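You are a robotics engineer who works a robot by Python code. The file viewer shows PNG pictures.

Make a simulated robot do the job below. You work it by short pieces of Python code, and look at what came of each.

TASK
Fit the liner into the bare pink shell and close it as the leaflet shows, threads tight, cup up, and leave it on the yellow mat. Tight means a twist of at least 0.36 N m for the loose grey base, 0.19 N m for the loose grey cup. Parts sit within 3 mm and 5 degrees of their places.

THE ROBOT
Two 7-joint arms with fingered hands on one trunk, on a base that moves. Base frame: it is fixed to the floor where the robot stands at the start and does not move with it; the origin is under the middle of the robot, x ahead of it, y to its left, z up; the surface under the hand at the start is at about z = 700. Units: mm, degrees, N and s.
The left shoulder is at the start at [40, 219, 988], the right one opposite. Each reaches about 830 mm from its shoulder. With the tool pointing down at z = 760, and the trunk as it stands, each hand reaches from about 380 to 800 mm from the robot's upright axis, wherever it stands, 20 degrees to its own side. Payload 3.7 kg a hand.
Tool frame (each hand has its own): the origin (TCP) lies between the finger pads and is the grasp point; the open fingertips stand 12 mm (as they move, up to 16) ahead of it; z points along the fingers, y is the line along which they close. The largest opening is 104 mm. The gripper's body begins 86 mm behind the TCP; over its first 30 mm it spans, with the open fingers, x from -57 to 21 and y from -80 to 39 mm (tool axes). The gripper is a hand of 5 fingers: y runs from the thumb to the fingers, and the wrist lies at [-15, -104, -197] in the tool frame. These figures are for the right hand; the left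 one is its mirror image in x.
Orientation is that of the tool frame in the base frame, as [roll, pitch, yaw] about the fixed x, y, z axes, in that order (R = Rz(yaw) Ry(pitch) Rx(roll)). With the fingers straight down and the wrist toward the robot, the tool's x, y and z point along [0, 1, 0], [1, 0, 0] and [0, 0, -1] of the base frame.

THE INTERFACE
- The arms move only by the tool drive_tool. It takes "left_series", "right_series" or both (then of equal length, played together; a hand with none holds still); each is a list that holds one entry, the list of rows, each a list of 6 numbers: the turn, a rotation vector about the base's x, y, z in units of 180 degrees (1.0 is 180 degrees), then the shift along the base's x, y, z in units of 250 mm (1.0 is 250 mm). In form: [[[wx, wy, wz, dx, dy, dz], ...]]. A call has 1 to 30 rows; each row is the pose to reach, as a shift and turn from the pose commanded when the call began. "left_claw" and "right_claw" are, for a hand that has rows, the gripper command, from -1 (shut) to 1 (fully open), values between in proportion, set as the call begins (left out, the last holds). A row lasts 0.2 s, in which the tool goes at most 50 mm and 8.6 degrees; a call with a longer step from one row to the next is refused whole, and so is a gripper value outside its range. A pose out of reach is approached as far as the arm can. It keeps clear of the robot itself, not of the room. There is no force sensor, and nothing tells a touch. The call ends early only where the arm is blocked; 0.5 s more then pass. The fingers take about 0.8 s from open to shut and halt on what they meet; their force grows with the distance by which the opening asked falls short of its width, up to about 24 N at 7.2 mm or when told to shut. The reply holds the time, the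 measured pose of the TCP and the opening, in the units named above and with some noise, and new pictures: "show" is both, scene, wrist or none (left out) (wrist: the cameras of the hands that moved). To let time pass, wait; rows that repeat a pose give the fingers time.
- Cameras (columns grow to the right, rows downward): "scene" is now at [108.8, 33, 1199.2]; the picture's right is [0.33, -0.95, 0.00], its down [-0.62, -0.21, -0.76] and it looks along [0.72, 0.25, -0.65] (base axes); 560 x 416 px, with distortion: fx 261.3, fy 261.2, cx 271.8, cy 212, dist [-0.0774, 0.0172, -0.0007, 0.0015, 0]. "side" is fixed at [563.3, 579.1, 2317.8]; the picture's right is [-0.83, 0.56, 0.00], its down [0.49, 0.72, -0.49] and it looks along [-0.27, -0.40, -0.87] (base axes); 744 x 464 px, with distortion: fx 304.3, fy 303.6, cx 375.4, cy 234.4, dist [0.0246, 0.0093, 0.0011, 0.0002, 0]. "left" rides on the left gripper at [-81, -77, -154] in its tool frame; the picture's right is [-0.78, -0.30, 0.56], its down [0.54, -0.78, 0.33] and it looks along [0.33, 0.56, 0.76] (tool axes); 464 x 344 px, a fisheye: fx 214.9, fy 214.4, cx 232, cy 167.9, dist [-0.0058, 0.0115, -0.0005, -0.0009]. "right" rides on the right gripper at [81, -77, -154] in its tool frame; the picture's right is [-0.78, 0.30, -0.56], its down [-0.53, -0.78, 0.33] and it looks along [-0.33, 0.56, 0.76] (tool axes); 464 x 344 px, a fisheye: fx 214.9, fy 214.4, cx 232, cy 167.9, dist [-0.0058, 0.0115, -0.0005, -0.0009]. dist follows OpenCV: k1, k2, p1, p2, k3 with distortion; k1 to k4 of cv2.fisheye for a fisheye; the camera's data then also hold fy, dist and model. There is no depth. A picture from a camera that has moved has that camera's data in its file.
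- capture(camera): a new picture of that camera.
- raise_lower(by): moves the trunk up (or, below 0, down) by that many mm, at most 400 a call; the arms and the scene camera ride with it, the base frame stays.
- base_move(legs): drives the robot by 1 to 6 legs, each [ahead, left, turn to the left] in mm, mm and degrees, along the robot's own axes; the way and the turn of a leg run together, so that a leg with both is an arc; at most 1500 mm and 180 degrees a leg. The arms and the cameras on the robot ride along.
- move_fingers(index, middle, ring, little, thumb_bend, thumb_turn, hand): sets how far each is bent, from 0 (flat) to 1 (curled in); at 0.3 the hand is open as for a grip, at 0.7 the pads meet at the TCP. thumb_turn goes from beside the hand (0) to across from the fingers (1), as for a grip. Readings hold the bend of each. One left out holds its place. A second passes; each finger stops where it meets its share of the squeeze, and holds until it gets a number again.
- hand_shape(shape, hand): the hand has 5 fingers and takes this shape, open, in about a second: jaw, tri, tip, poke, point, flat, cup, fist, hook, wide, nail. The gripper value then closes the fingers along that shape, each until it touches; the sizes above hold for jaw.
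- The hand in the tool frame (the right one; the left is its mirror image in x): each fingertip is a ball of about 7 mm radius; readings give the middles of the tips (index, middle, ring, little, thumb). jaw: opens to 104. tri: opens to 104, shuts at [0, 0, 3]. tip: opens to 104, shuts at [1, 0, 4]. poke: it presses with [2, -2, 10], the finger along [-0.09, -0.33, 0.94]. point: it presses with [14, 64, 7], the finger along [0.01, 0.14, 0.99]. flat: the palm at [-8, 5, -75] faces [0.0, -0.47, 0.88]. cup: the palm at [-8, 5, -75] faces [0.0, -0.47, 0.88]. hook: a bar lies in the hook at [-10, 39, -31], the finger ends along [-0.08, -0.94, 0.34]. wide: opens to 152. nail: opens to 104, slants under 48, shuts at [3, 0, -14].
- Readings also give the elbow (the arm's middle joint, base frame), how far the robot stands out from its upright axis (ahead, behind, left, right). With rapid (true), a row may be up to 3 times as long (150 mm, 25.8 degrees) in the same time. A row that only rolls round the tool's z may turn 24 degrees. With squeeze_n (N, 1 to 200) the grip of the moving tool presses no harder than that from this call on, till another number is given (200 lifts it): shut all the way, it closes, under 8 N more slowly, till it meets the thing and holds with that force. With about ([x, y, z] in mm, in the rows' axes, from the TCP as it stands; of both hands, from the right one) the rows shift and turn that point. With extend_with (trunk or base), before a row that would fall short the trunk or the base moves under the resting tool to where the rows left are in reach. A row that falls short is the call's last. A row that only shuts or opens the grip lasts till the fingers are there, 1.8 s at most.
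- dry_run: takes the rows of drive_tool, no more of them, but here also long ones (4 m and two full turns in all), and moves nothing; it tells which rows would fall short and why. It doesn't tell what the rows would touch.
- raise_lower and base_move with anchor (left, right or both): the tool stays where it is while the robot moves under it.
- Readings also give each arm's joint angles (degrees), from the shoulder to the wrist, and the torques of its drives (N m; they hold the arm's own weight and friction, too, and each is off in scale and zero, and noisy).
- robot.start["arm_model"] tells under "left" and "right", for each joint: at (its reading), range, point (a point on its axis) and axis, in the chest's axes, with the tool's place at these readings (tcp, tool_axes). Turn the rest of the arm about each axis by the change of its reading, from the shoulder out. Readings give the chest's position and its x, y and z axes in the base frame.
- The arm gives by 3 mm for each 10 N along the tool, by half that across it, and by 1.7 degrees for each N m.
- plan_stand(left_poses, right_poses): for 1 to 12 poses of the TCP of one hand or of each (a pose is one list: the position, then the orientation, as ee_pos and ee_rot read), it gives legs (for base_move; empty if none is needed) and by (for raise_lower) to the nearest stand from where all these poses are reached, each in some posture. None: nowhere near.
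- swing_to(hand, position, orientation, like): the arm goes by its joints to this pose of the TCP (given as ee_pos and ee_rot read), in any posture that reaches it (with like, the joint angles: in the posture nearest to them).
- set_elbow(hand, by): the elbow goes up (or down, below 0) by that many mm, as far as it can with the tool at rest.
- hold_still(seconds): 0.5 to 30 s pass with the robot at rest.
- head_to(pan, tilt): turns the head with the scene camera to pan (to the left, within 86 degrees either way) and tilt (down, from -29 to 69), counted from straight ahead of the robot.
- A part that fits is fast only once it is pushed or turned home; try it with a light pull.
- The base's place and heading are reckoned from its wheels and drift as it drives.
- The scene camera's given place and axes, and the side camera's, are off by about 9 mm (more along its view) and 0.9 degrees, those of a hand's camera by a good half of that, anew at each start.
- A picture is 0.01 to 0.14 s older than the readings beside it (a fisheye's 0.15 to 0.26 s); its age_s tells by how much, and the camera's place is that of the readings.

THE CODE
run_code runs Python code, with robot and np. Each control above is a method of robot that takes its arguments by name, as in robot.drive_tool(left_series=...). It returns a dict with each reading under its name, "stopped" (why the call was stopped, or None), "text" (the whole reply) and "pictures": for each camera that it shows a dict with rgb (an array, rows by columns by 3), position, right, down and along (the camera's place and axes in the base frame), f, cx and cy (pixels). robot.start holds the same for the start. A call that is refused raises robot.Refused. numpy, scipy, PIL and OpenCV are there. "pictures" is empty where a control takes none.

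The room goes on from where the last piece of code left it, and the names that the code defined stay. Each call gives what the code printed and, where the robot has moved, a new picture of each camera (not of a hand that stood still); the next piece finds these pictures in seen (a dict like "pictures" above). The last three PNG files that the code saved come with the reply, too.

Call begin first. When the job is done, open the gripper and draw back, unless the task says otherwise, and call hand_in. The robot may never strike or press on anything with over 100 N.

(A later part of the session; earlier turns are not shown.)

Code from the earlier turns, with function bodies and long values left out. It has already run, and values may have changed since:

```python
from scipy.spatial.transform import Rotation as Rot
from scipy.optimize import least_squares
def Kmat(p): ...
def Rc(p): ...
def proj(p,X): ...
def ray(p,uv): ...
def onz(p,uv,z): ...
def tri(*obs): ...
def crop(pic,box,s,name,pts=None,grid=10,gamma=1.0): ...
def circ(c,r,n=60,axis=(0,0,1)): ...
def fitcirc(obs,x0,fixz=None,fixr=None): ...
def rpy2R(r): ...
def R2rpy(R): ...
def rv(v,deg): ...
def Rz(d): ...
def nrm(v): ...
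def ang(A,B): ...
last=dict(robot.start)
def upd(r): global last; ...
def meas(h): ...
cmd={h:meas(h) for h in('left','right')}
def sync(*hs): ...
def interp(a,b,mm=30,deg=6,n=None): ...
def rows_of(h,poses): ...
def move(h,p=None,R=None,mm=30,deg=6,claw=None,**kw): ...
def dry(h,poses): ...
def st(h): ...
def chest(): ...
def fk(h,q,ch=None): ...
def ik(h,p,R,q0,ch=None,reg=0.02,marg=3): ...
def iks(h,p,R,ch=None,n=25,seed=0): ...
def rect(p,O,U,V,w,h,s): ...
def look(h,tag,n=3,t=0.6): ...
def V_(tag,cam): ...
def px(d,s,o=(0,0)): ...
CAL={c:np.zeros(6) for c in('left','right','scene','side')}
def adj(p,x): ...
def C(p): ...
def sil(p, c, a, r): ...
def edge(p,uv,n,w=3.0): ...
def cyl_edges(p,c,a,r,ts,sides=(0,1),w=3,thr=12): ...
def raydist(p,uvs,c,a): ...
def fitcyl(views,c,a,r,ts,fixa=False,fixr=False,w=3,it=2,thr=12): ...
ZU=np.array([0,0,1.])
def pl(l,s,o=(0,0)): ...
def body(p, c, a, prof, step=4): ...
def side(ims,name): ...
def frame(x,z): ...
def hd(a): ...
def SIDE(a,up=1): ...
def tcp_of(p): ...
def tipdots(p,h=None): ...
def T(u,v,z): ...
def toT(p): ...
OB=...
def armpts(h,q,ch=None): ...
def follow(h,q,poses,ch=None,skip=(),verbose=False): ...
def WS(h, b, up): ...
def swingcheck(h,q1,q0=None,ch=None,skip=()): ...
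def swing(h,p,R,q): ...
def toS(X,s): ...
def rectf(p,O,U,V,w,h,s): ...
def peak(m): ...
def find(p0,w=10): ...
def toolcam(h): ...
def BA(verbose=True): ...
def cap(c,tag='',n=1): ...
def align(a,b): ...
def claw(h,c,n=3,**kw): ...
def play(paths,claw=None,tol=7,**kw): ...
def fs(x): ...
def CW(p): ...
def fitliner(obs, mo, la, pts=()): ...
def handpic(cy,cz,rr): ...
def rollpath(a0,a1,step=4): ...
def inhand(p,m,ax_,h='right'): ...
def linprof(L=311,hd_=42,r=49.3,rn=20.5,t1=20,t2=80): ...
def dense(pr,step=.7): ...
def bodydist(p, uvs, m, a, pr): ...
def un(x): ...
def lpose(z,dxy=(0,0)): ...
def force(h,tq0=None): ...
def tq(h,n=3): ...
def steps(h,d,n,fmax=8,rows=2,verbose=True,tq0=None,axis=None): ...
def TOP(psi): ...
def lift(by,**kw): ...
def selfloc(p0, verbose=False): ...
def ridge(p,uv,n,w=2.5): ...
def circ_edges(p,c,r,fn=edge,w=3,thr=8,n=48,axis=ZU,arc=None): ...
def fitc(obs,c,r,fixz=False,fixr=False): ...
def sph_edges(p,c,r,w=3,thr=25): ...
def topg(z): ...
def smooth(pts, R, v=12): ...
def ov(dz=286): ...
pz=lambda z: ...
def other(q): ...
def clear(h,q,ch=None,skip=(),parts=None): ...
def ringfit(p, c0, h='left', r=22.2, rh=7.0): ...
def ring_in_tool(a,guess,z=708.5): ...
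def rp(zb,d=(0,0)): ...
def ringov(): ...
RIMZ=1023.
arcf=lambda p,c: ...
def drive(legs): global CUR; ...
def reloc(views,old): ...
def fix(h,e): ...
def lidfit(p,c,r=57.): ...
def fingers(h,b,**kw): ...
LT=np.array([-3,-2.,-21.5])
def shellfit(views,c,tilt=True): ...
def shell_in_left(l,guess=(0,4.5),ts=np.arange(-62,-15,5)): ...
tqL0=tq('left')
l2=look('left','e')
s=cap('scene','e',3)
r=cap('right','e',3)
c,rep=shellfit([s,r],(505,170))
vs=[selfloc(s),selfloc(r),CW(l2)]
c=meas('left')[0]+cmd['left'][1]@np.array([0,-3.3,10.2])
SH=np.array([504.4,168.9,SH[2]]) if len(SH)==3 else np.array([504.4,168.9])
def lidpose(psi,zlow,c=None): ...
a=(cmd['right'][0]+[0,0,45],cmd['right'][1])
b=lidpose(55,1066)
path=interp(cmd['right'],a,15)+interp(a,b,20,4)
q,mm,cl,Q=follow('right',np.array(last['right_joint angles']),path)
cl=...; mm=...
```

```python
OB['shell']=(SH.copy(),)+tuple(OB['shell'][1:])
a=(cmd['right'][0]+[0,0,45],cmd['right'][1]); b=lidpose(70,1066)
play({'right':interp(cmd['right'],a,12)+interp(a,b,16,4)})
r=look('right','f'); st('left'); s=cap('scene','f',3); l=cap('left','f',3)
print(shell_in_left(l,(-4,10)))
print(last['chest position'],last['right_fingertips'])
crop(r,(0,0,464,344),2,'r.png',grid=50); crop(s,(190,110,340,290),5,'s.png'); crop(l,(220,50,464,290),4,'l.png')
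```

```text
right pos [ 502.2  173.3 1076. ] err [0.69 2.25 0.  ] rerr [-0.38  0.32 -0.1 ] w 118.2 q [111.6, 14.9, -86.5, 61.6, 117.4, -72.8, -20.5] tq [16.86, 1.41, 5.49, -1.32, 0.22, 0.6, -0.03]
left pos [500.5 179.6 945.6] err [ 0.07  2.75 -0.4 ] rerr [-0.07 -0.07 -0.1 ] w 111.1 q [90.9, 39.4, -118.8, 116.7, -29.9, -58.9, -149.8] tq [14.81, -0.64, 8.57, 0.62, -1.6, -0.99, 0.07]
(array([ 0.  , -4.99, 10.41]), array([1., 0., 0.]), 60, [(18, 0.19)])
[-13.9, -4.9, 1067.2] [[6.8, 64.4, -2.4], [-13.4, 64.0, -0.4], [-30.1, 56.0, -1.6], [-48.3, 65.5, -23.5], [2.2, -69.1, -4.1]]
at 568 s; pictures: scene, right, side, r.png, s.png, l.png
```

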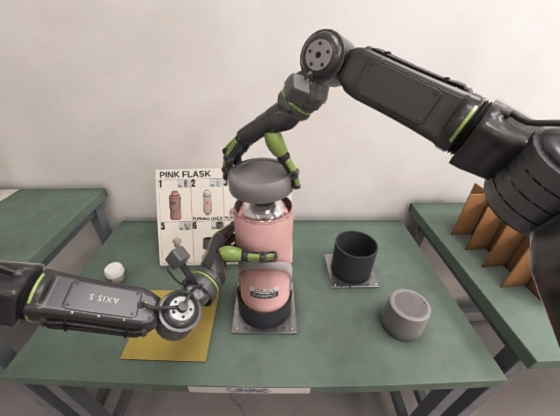

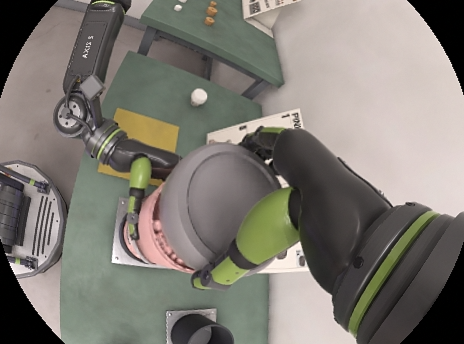

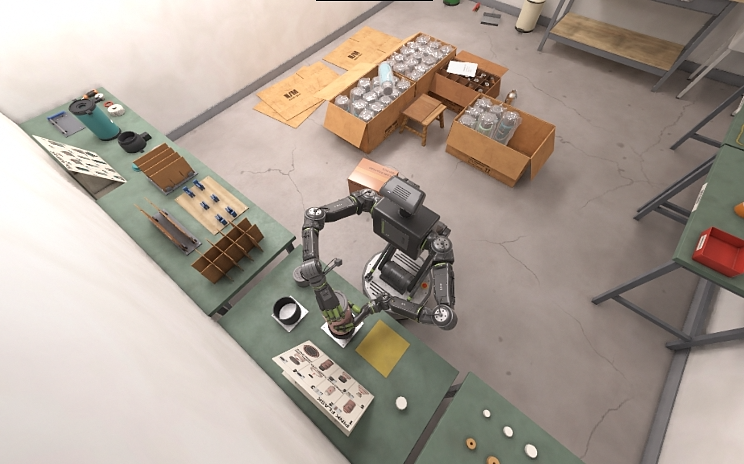

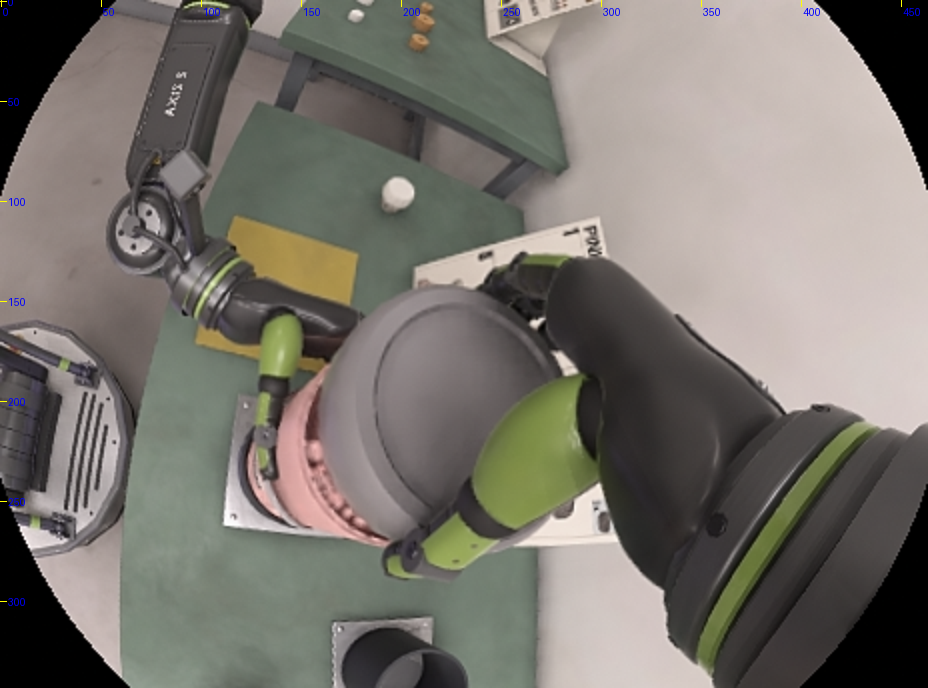

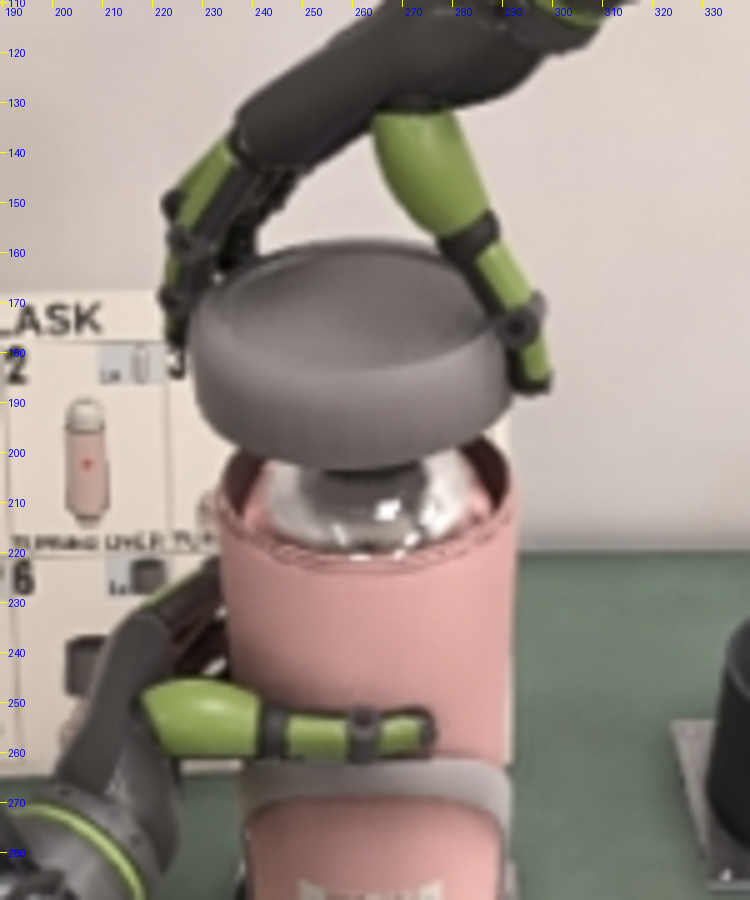

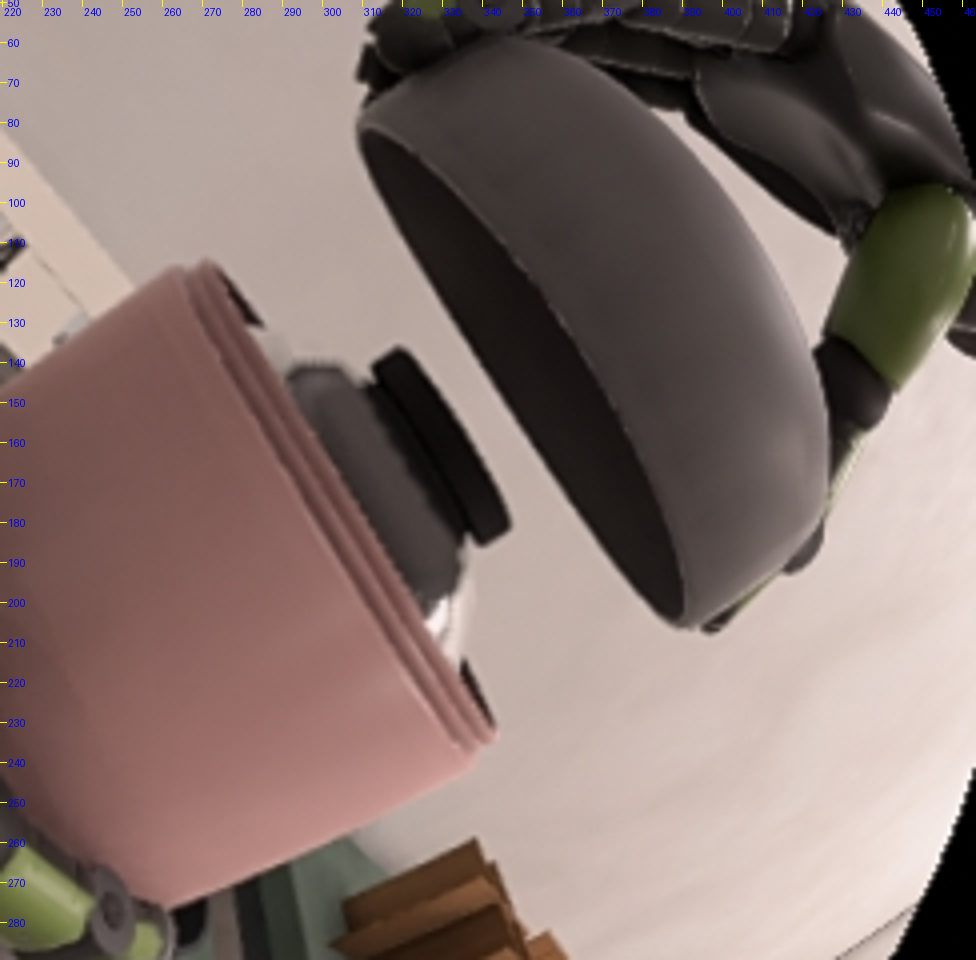

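```python
def fit3(obs,c,r,a=(0,0,1),fixr=False,fixa=False,prior=.02):
    c=np.array(c,float); a=nrm(np.array(a,float)); u=nrm(np.cross([0,1,0],a)) if abs(a[1])<.9 else nrm(np.cross([0,0,1],a)); v=np.cross(a,u)
    def un(x): return c+x[:3],nrm(a+(0 if fixa else 1)*(x[3]*u+x[4]*v)/60),r+(0 if fixr else x[5])
    def f(x):
        cc,aa,rr=un(x); o=[]
        for p,es in obs:
            if not len(es): continue
            Q=proj(p,circ(cc,rr,240,aa)); E=np.array(es); i=np.linalg.norm(E[:,None]-Q[None],axis=2).argmin(1)
            d=Q[(i+1)%240]-Q[i-1]; d/=np.linalg.norm(d,axis=1)[:,None]; w=E-Q[i]; o+=list(w[:,0]*d[:,1]-w[:,1]*d[:,0])
        return np.r_[o,x*prior]
    s=least_squares(f,np.zeros(6),loss='cauchy',f_scale=.4,diff_step=None,x_scale=1,jac='3-point'); i=0; rep=[]
    for p,es in obs: rep.append((len(es),round(float(np.median(np.abs(s.fun[i:i+len(es)]))),2) if len(es) else 0)); i+=len(es)
    return un(s.x)+(rep,)
S=selfloc(s); L=CW(l)
c0=meas('right')[0]+meas('right')[1]@np.array([LT[0],LT[1],10]); print(c0)
c,a,rr=c0,np.array([0,0,1.]),60.5
for it in range(3):
    obs=[(L,circ_edges(L,c,rr,edge,5 if it==0 else 2.5,10,60,a,arc=lambda X:not arcf(L,c)(X))+circ_edges(L,c,rr,ridge,5 if it==0 else 2.5,5,60,a,arc=arcf(L,c))),
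         (S,circ_edges(S,c,rr,edge,3,10,60,a,arc=arcf(S,c)))]
    c,a,rr,rep=fit3(obs,c,rr,a); print(c,np.degrees(a[:2]),rr,rep)
cs=np.array([SH[0],SH[1],1023.])
for it in range(2): cs,_,rep=fitc([(S,circ_edges(S,cs,56.9,ridge,3,4))],cs,56.9,fixr=True,fixz=True); print(cs,rep)
print(fitcyl([L],[SH[0],SH[1],1000],[0,0,1],60,np.arange(-25,12,3),fixa=True,fixr=True,w=5,it=3))
print(fitcyl([S],[SH[0],SH[1],1000],[0,0,1],60,np.arange(-25,12,3),fixa=True,fixr=True,w=3,it=3))
print(fitcyl([S,L],[SH[0],SH[1],1000],[0,0,1],60,np.arange(-25,12,3),fixa=True,w=3,it=3))
P_=np.r_[circ(c,rr,60,a),circ(cs,56.9)]
crop(S,(210,140,310,240),9,'s.png',pts=P_); crop(L,(240,50,440,260),4.5,'l.png',pts=P_); crop(CW(r),(120,130,300,300),5,'r.png',pts=P_)
```

```text
[ 505.03  171.07 1066.  ]
[ 503.55  171.63 1064.54] [-1.66  1.11] 59.26461006175934 [(48, 0.1), (7, 0.9)]
[ 502.57  171.71 1064.39] [-1.47  1.14] 58.32644503396941 [(59, 0.09), (8, 1.17)]
[ 501.91  171.89 1064.28] [-1.45  1.09] 57.97486415531143 [(60, 0.11), (8, 1.32)]
[ 503.93  169.07 1023.  ] [(32, 0.38)]
[ 503.86  169.11 1023.  ] [(33, 0.39)]
(array([ 503.4 ,  169.07, 1000.  ]), array([0., 0., 1.]), 60, [(21, 0.13)])
(array([ 503.45,  169.69, 1000.  ]), array([0., 0., 1.]), 60, [(23, 0.4)])
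(array([ 502.74,  169.35, 1000.  ]), array([0., 0., 1.]), np.float64(59.76458865583171), [(23, 0.43), (22, 0.15)])
at 568 s; pictures: s.png, l.png, r.png
```

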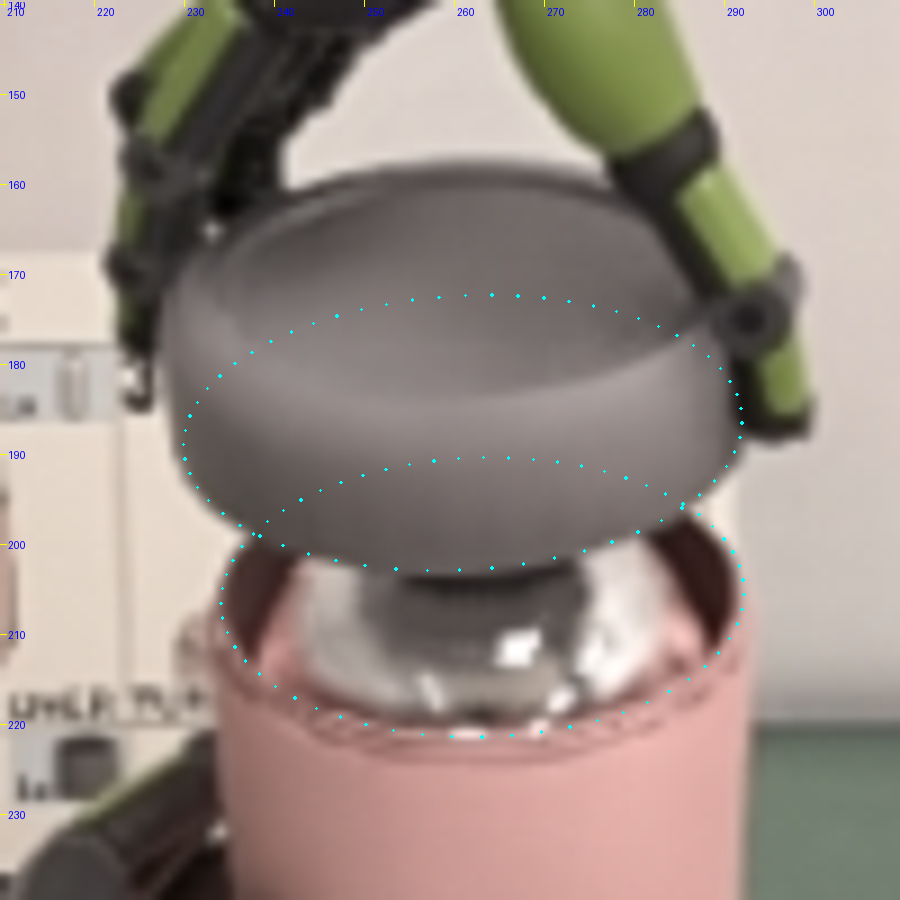

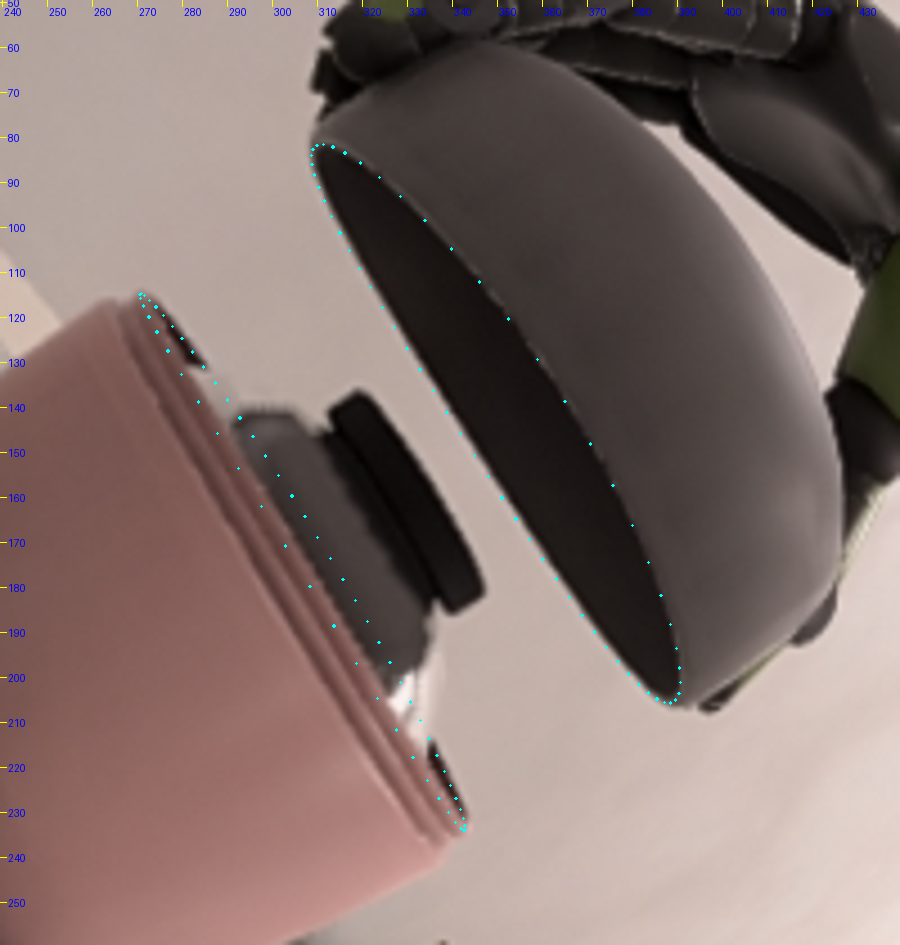

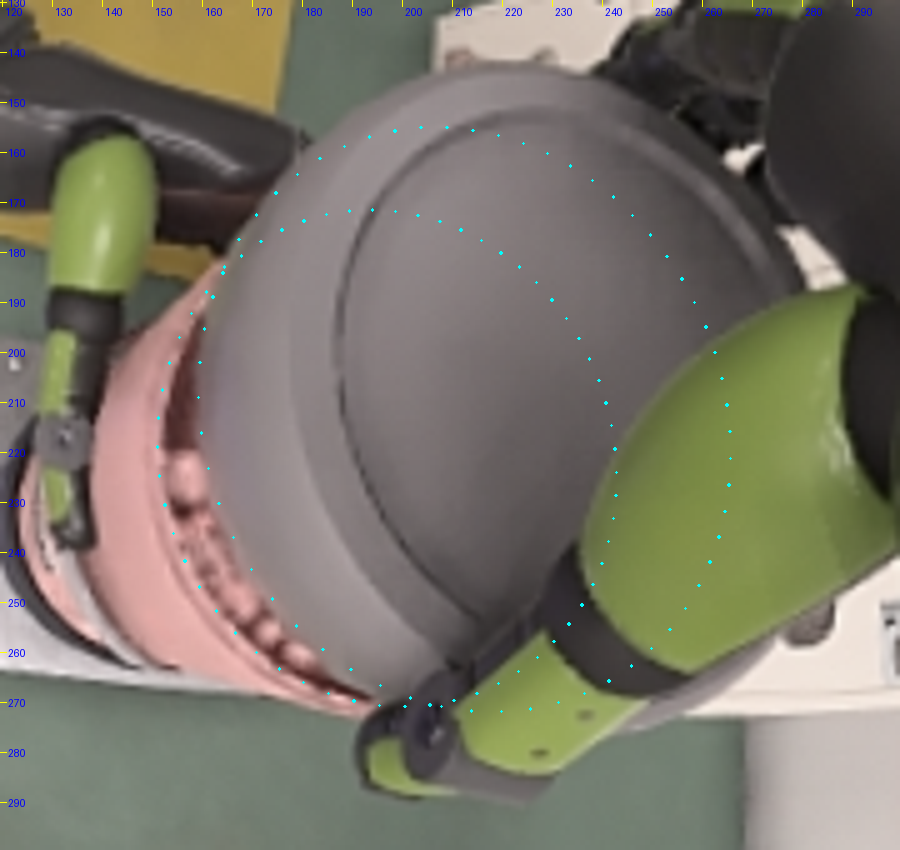

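```python
def rotabout(pose,c,w):
    Q=Rot.from_rotvec(np.radians(w)).as_matrix(); return np.array(c)+Q@(pose[0]-np.array(c)),Q@pose[1]
cB=np.array([503.0,171.7,1064.4]); aB=a.copy()
p1=rotabout(cmd['right'],cB,np.degrees(np.cross(aB,[0,0,1]))); p1=(p1[0]+np.array([503.4,169.2,1064.4])-cB,p1[1])
move('right',*p1,mm=2,deg=.7)
move('right',p1[0]+[0,0,-34],mm=4)
def basefit(tag,c,rr=59.):
    global S,L,r
    r=look('right',tag); s=cap('scene',tag,3); l=cap('left',tag,3); S=selfloc(s); L=CW(l)
    return S,L,CW(r)
S,L,Rr=basefit('g',None); st('left')
c=np.array([503.4,169.2,1030.4])
P_=np.r_[circ(c,59,60),circ(cs,56.9)]
crop(S,(210,150,310,240),10,'s.png',pts=P_); crop(L,(240,60,420,260),5,'l.png',pts=P_); crop(Rr,(120,130,300,300),5,'r.png',pts=P_)
```

```text
right pos [ 502.4  170.9 1043.5] err [0.2  2.57 1.48] rerr [-0.1   0.1  -0.01] w 118.2 q [107.5, 17.9, -86.2, 66.7, 115.7, -69.2, -19.5] tq [17.2, 0.32, 5.88, -1.12, 0.24, 0.58, -0.06]
left pos [500.5 179.5 945.5] err [ 0.07  2.65 -0.5 ] rerr [-0.01 -0.2  -0.1 ] w 111.3 q [90.9, 39.4, -118.9, 116.7, -30.0, -59.0, -149.9] tq [15.04, -0.37, 8.81, 0.95, -1.57, -0.89, 0.19]
at 572 s; pictures: scene, right, side, s.png, l.png, r.png
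```

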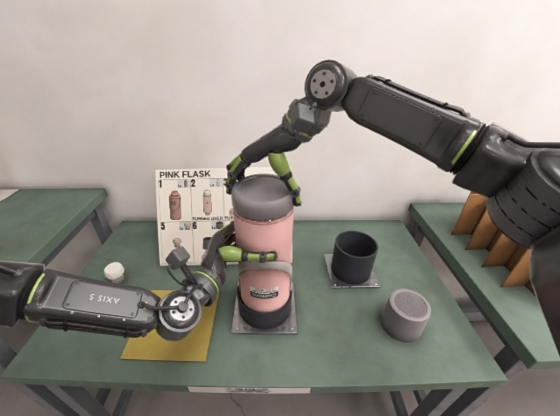

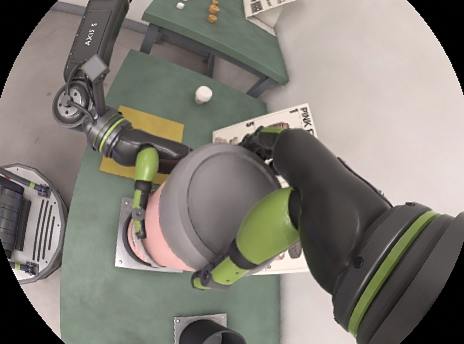

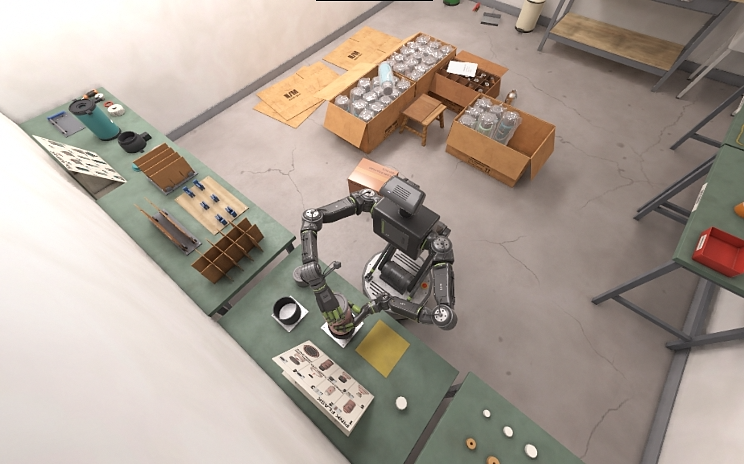

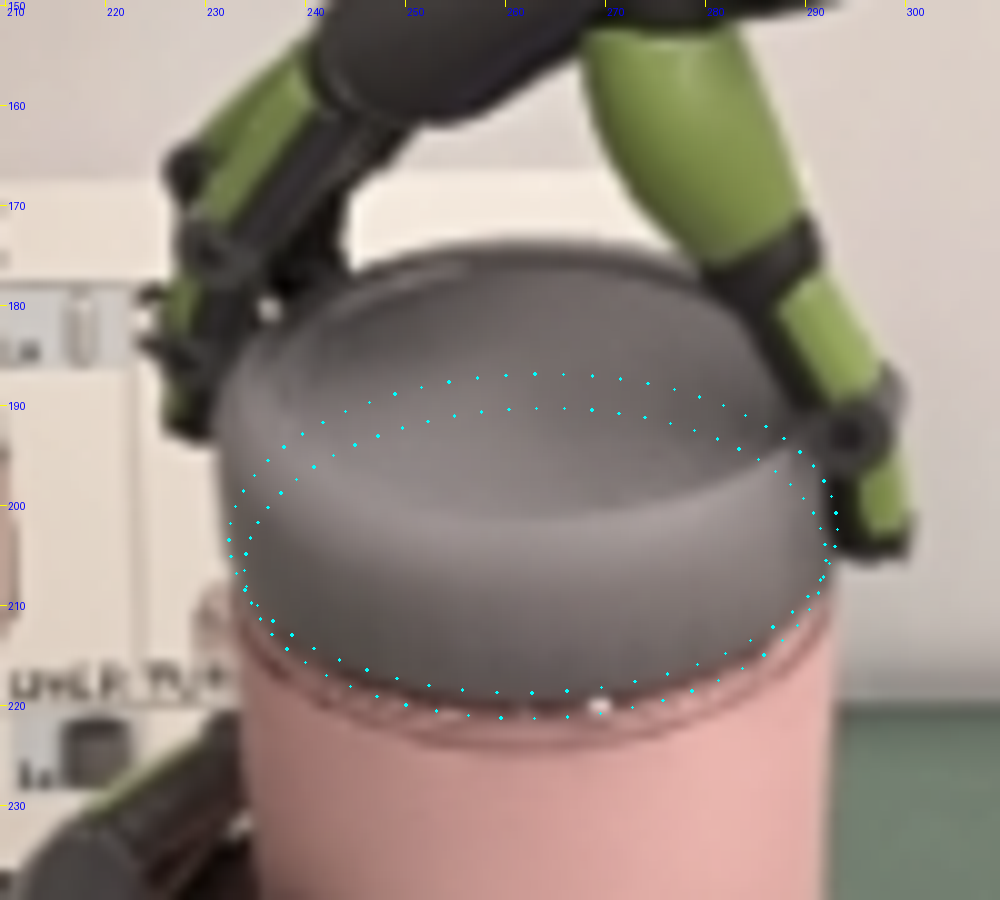

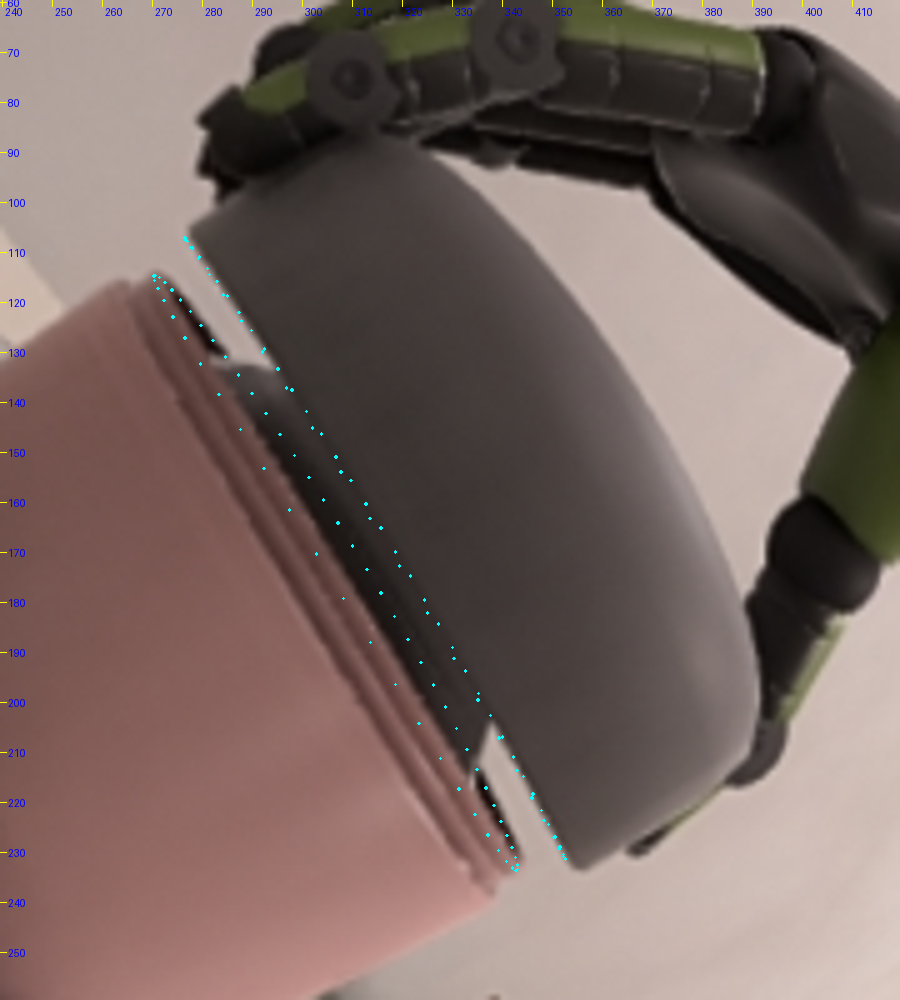

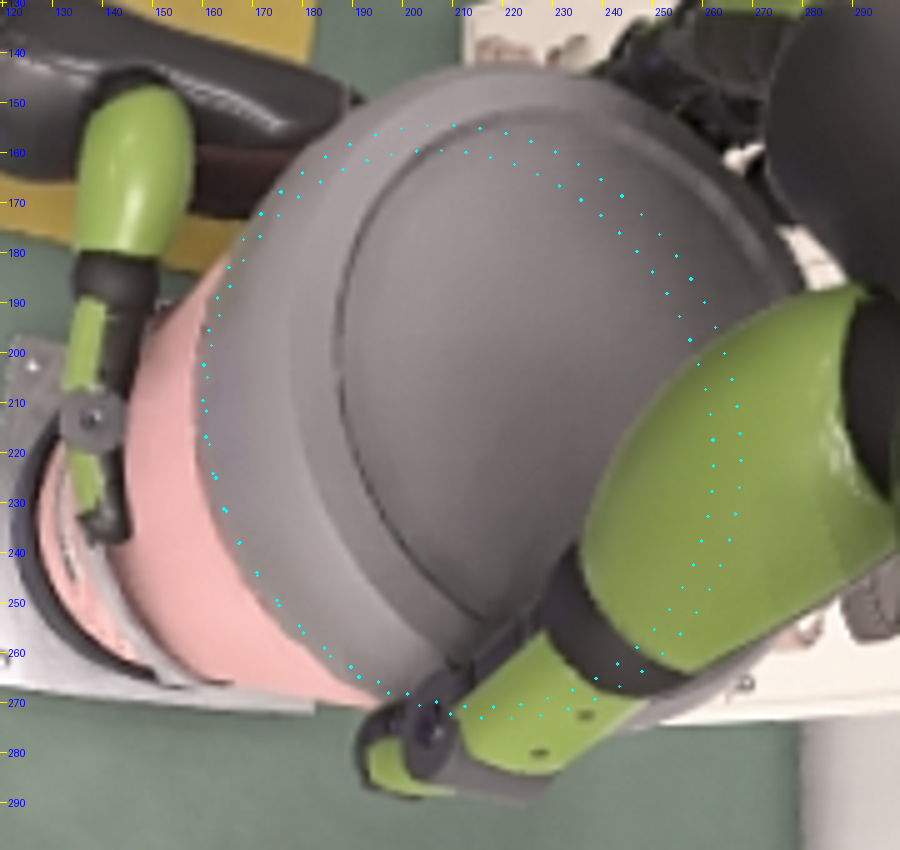

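```python
move('right',cmd['right'][0]+[0,0,-3],mm=1.5)
tqR0=tq('right',2); tqL0=np.array(last['left_joint torques'])
steps('right',[0,0,-1],12,fmax=6,tq0=tqR0)
S,L,Rr=basefit('h',None); st('left')
P_=np.r_[circ([503.4,169.2,1016],60,60)]
crop(S,(210,150,310,240),10,'s.png',pts=P_); crop(L,(240,60,420,260),5,'l.png',pts=P_)
```

```text
[ 502.2  168.3 1038. ] err [0.5 1.1 0.5] F [-1.8 -1.8 -0.3] M [ 0.34 -0.28 -0.22] w 118.2
[ 502.2  168.3 1037. ] err [0.5 0.7 1.7] F [-1.1 -0.3  0.1] M [ 0.02 -0.18 -0.14] w 118.2
[ 502.2  168.3 1036. ] err [-0.5  0.6  1.1] F [1.  1.  0.9] M [-0.34  0.23  0.2 ] w 118.2
[ 502.2  168.3 1035. ] err [-0.7 -1.   0.9] F [1.6 1.5 1.9] M [-0.41  0.38  0.23] w 118.3
[ 502.2  168.3 1034. ] err [-2.2  0.5  1.8] F [-2.1 -1.2  2.4] M [ 0.42 -0.44 -0.35] w 118.3
[ 502.2  168.3 1033. ] err [-1.9  0.7  2.6] F [1.2 1.7 5.8] M [-0.42  0.41  0.25] w 118.3
[ 502.2  168.3 1032. ] err [-1.9  0.8  3.6] F [-0.4  0.5  4.8] M [-0.04  0.01  0.02] w 118.3
[ 502.2  168.3 1031. ] err [-1.4  0.5  3.9] F [-0.5  0.5  6.4] M [-0.11  0.02  0.05] w 118.3
right pos [ 500.8  168.8 1034.9] err [-1.4   0.47  3.88] rerr [ 0.39 -0.12  0.08] w 118.3 q [106.4, 18.7, -86.2, 68.2, 115.0, -67.9, -19.3] tq [13.98, 0.64, 3.53, -0.92, -0.29, 0.03, -0.09]
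left pos [500.  179.7 945.6] err [-0.43  2.85 -0.4 ] rerr [-0.23 -0.2  -0.1 ] w 111.6 q [90.7, 39.4, -118.8, 116.6, -30.1, -58.9, -149.6] tq [15.41, -1.07, 9.25, 1.19, -1.78, -0.89, 0.1]
at 579 s; pictures: scene, right, side, s.png, l.png
```

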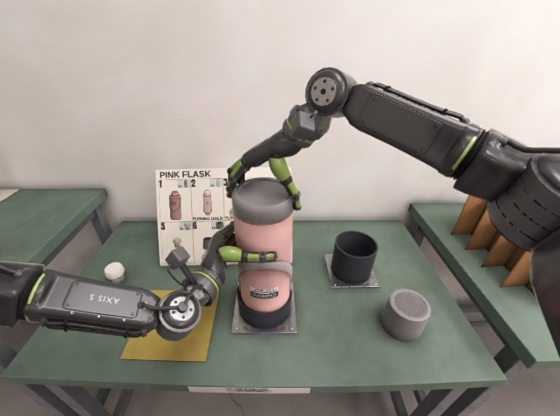

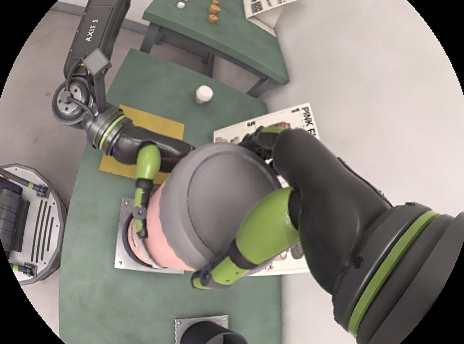

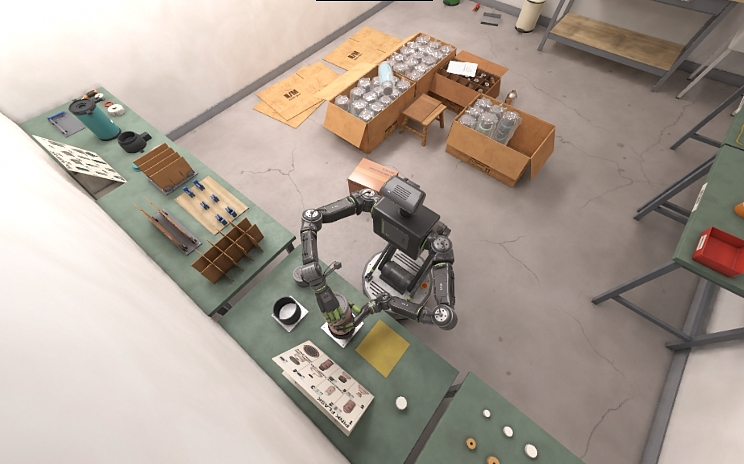

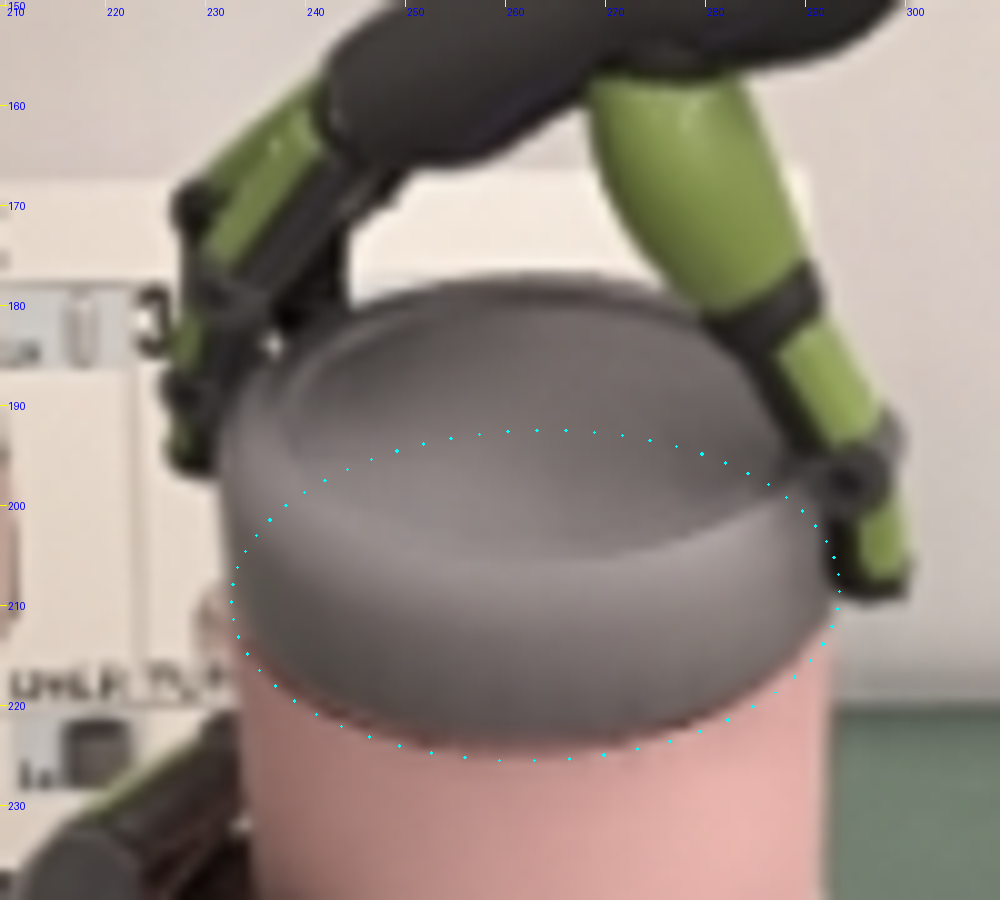

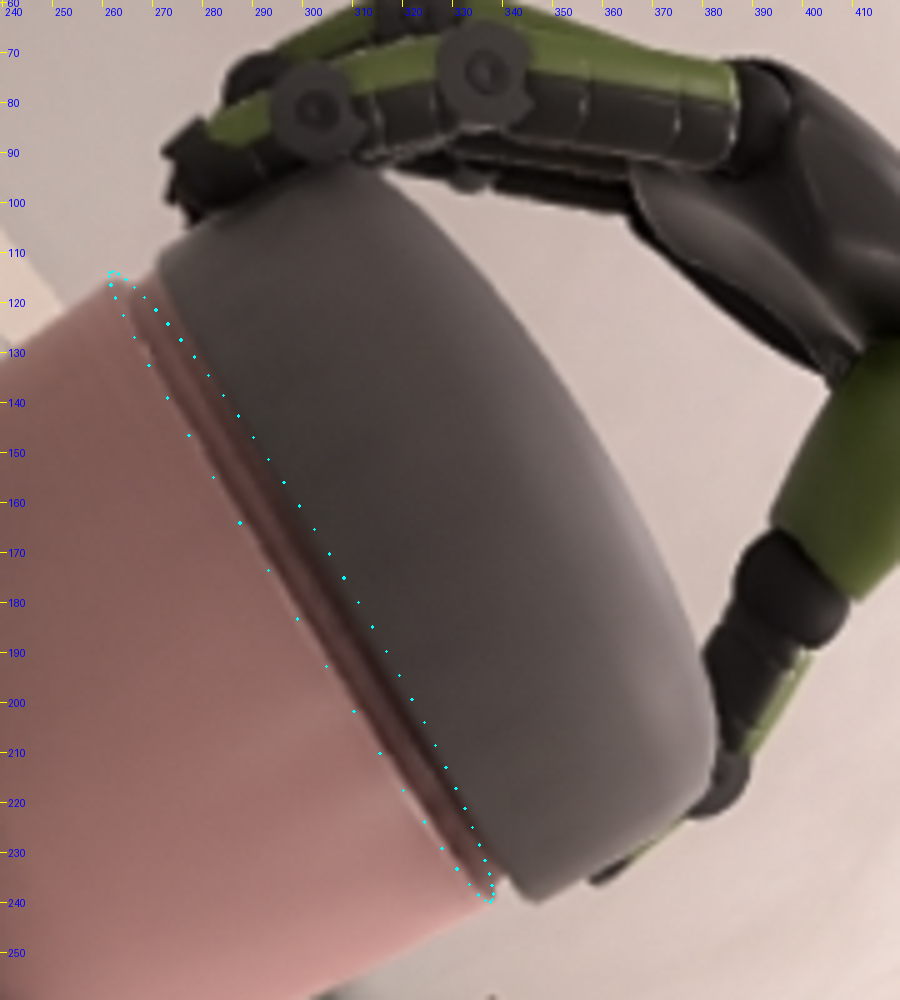

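```python
def corners(L,tag):
    side([crop(L,(245,90,295,140),12,None,grid=5,gamma=.7),crop(L,(315,210,365,260),12,None,grid=5,gamma=.7)],tag)
corners(L,'c.png')
def sil_off(p,c,ts,r=60.,w=5):
    # lateral position (mm, left positive seen from camera) of both silhouettes
    out=[]
    for sd in (0,1):
        v=[]
        for e in cyl_edges(p,np.array(c,float),ZU,r,ts,sides=(sd,),w=w,thr=10):
            d=ray(p,e); n=nrm(np.cross(d,ZU)); v.append(abs(n@(np.array(c)-p['position'])))
        out.append(np.round(v,1))
    return out
c=[503.4,169.2,1000]
print('L shell',sil_off(L,c,np.arange(-20,14,4)))
print('L base',sil_off(L,c,np.arange(24,44,2)))
print('S shell',sil_off(S,c,np.arange(-20,14,4),w=3))
print('S base',sil_off(S,c,np.arange(24,44,2),w=3))
cc=np.array([503.4,169.2,1022.])
E=circ_edges(L,cc,60,edge,4,5,120,arc=arcf(L,cc))
for e in E[::2]:
    d=ray(L,e); P0=L['position']; # near intersection with the cylinder
    A=d[0]**2+d[1]**2; B=2*(P0-cc)[:2]@d[:2]; C=((P0-cc)[:2]**2).sum()-60.5**2; D=B*B-4*A*C
    if D>0: print((P0+d*(-B-np.sqrt(D))/2/A).round(1),end=' ')
```

```text
L shell [array([60.8, 60.9, 60.8, 60.9, 59.8, 60. , 59.7, 59.6, 59.8]), array([58.9, 59. , 60. , 58.8, 58.8, 58.8, 58.8, 58.8, 58.8])]
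L base [array([63.2, 62.6, 62.8, 62.9, 62.8, 62.9, 63.1]), array([57.7, 58. , 58. , 62.8, 58.4, 58.4, 58.1, 57.4, 57.1, 57. ])]
S shell [array([58.7, 58.9, 58.9, 58.7, 58.6, 58.9, 57.5, 58.3]), array([61.5, 61.3, 61.2, 60.8, 60.5, 60. , 60.1, 59.7])]
S base [array([63.7, 63.5, 63.3, 63.2, 63.2, 55.8, 55.7, 56. , 63.1, 57.1]), array([60.5, 60.5, 60.4, 60.4, 60.4, 60.4, 60.4, 60.4, 60.3, 60.4])]
[ 449.1  142.5 1022. ] [ 474.5  222.3 1022.6] [ 478.3  224.3 1022.8] [ 482.5  226.  1023.2]
at 579 s; pictures: c.png
```

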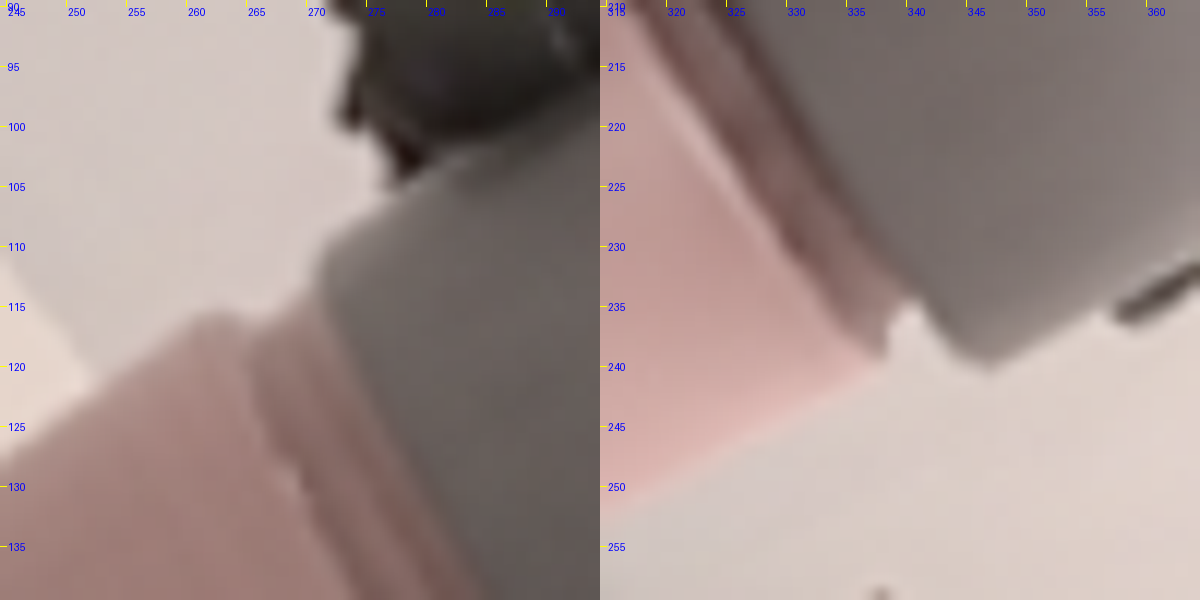

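```python
def offs(L,S,zb=np.arange(25,37,1.5)):
    c=[503.4,169.2,1000]
    a=sil_off(L,c,np.arange(-4,14,2)); b=sil_off(L,c,zb); a2=sil_off(S,c,np.arange(-4,14,2),w=3); b2=sil_off(S,c,zb,w=2.5)
    m=lambda v:float(np.median(v)) if len(v) else np.nan
    o1=((m(b[0])-m(a[0]))-(m(b[1])-m(a[1])))/2; dr=((m(b[0])-m(a[0]))+(m(b[1])-m(a[1])))/2; o2=1.1-(m(b2[1])-m(a2[1]))
    print('L shell',m(a[0]),m(a[1]),'base',m(b[0]),m(b[1]),'S shell',m(a2[0]),m(a2[1]),'base',m(b2[1]),'dr %.2f'%dr)
    d=np.linalg.solve([[-.34,-.94],[.33,-.95]],[o1,o2]); print('offset right in L %.2f in S %.2f ->'%(o1,o2),d); return d
move('right',cmd['right'][0]+[0,0,4.5],mm=1.5)
move('right',cmd['right'][0]+[1.2,1.2,0],mm=1)
S,L,Rr=basefit('i',None); st('left'); offs(L,S); corners(L,'c.png')
```

```text
right pos [ 502.9  170.4 1037.4] err [-0.5   0.87  1.88] rerr [-0.11  0.    0.09] w 118.2 q [106.8, 18.0, -86.0, 67.2, 115.0, -68.8, -19.3] tq [16.97, 0.77, 5.95, -1.01, 0.23, 0.62, -0.06]
Traceback (most recent call last):
  File "code92", line 11, in <module>
    S,L,Rr=basefit('i',None); st('left'); offs(L,S); corners(L,'c.png')
           ~~~~~~~^^^^^^^^^^
  File "code89", line 10, in basefit
    r=look('right',tag); s=cap('scene',tag,3); l=cap('left',tag,3); S=selfloc(s); L=CW(l)
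                                                                      ~~~~~~~^^^
  File "code46", line 7, in selfloc
    o=find(p0,8); p=CW(p0)
  File "code19", line 23, in find
    p=C(p0); o={}; G=rectf(p,LO-40*LU-40*LV,LU,LV,500,380,1).mean(2)
TypeError: 'numpy.float64' object is not callable
at 582 s; pictures: scene, side
```

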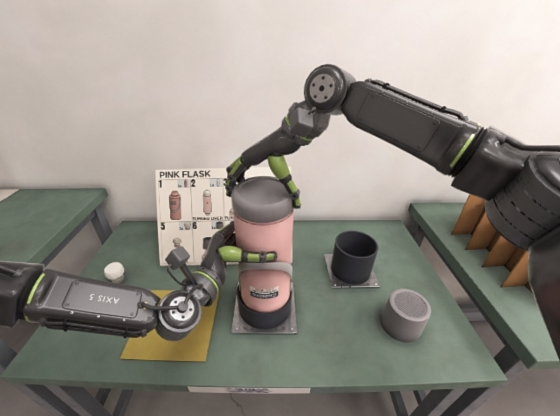

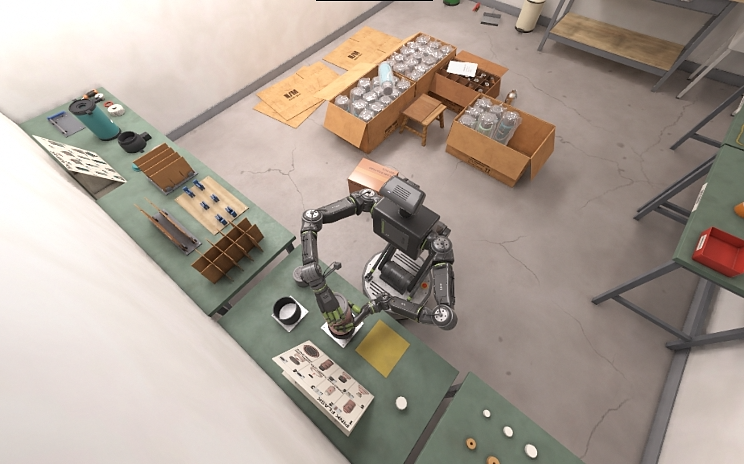

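```python
def C(p): return adj(p,CAL[p['cam']])
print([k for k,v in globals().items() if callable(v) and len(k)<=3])
S,L,Rr=basefit('i',None); st('left'); offs(L,S); corners(L,'c.png')
```

```text
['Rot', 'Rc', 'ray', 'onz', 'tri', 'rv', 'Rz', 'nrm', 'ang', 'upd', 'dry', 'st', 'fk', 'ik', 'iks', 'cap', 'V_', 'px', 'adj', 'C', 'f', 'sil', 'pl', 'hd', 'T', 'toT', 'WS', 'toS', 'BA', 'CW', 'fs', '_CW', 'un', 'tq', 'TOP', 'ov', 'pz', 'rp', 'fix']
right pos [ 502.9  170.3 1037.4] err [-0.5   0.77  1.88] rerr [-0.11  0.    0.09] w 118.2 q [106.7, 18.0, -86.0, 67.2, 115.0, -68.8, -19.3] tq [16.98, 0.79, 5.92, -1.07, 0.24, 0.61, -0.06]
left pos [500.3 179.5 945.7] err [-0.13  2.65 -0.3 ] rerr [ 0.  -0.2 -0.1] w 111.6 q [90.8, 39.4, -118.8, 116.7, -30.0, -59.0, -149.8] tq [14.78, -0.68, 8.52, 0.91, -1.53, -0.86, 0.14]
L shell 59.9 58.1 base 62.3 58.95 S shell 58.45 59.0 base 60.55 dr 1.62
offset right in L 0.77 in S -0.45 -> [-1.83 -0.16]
at 583 s; pictures: scene, side, c.png
```

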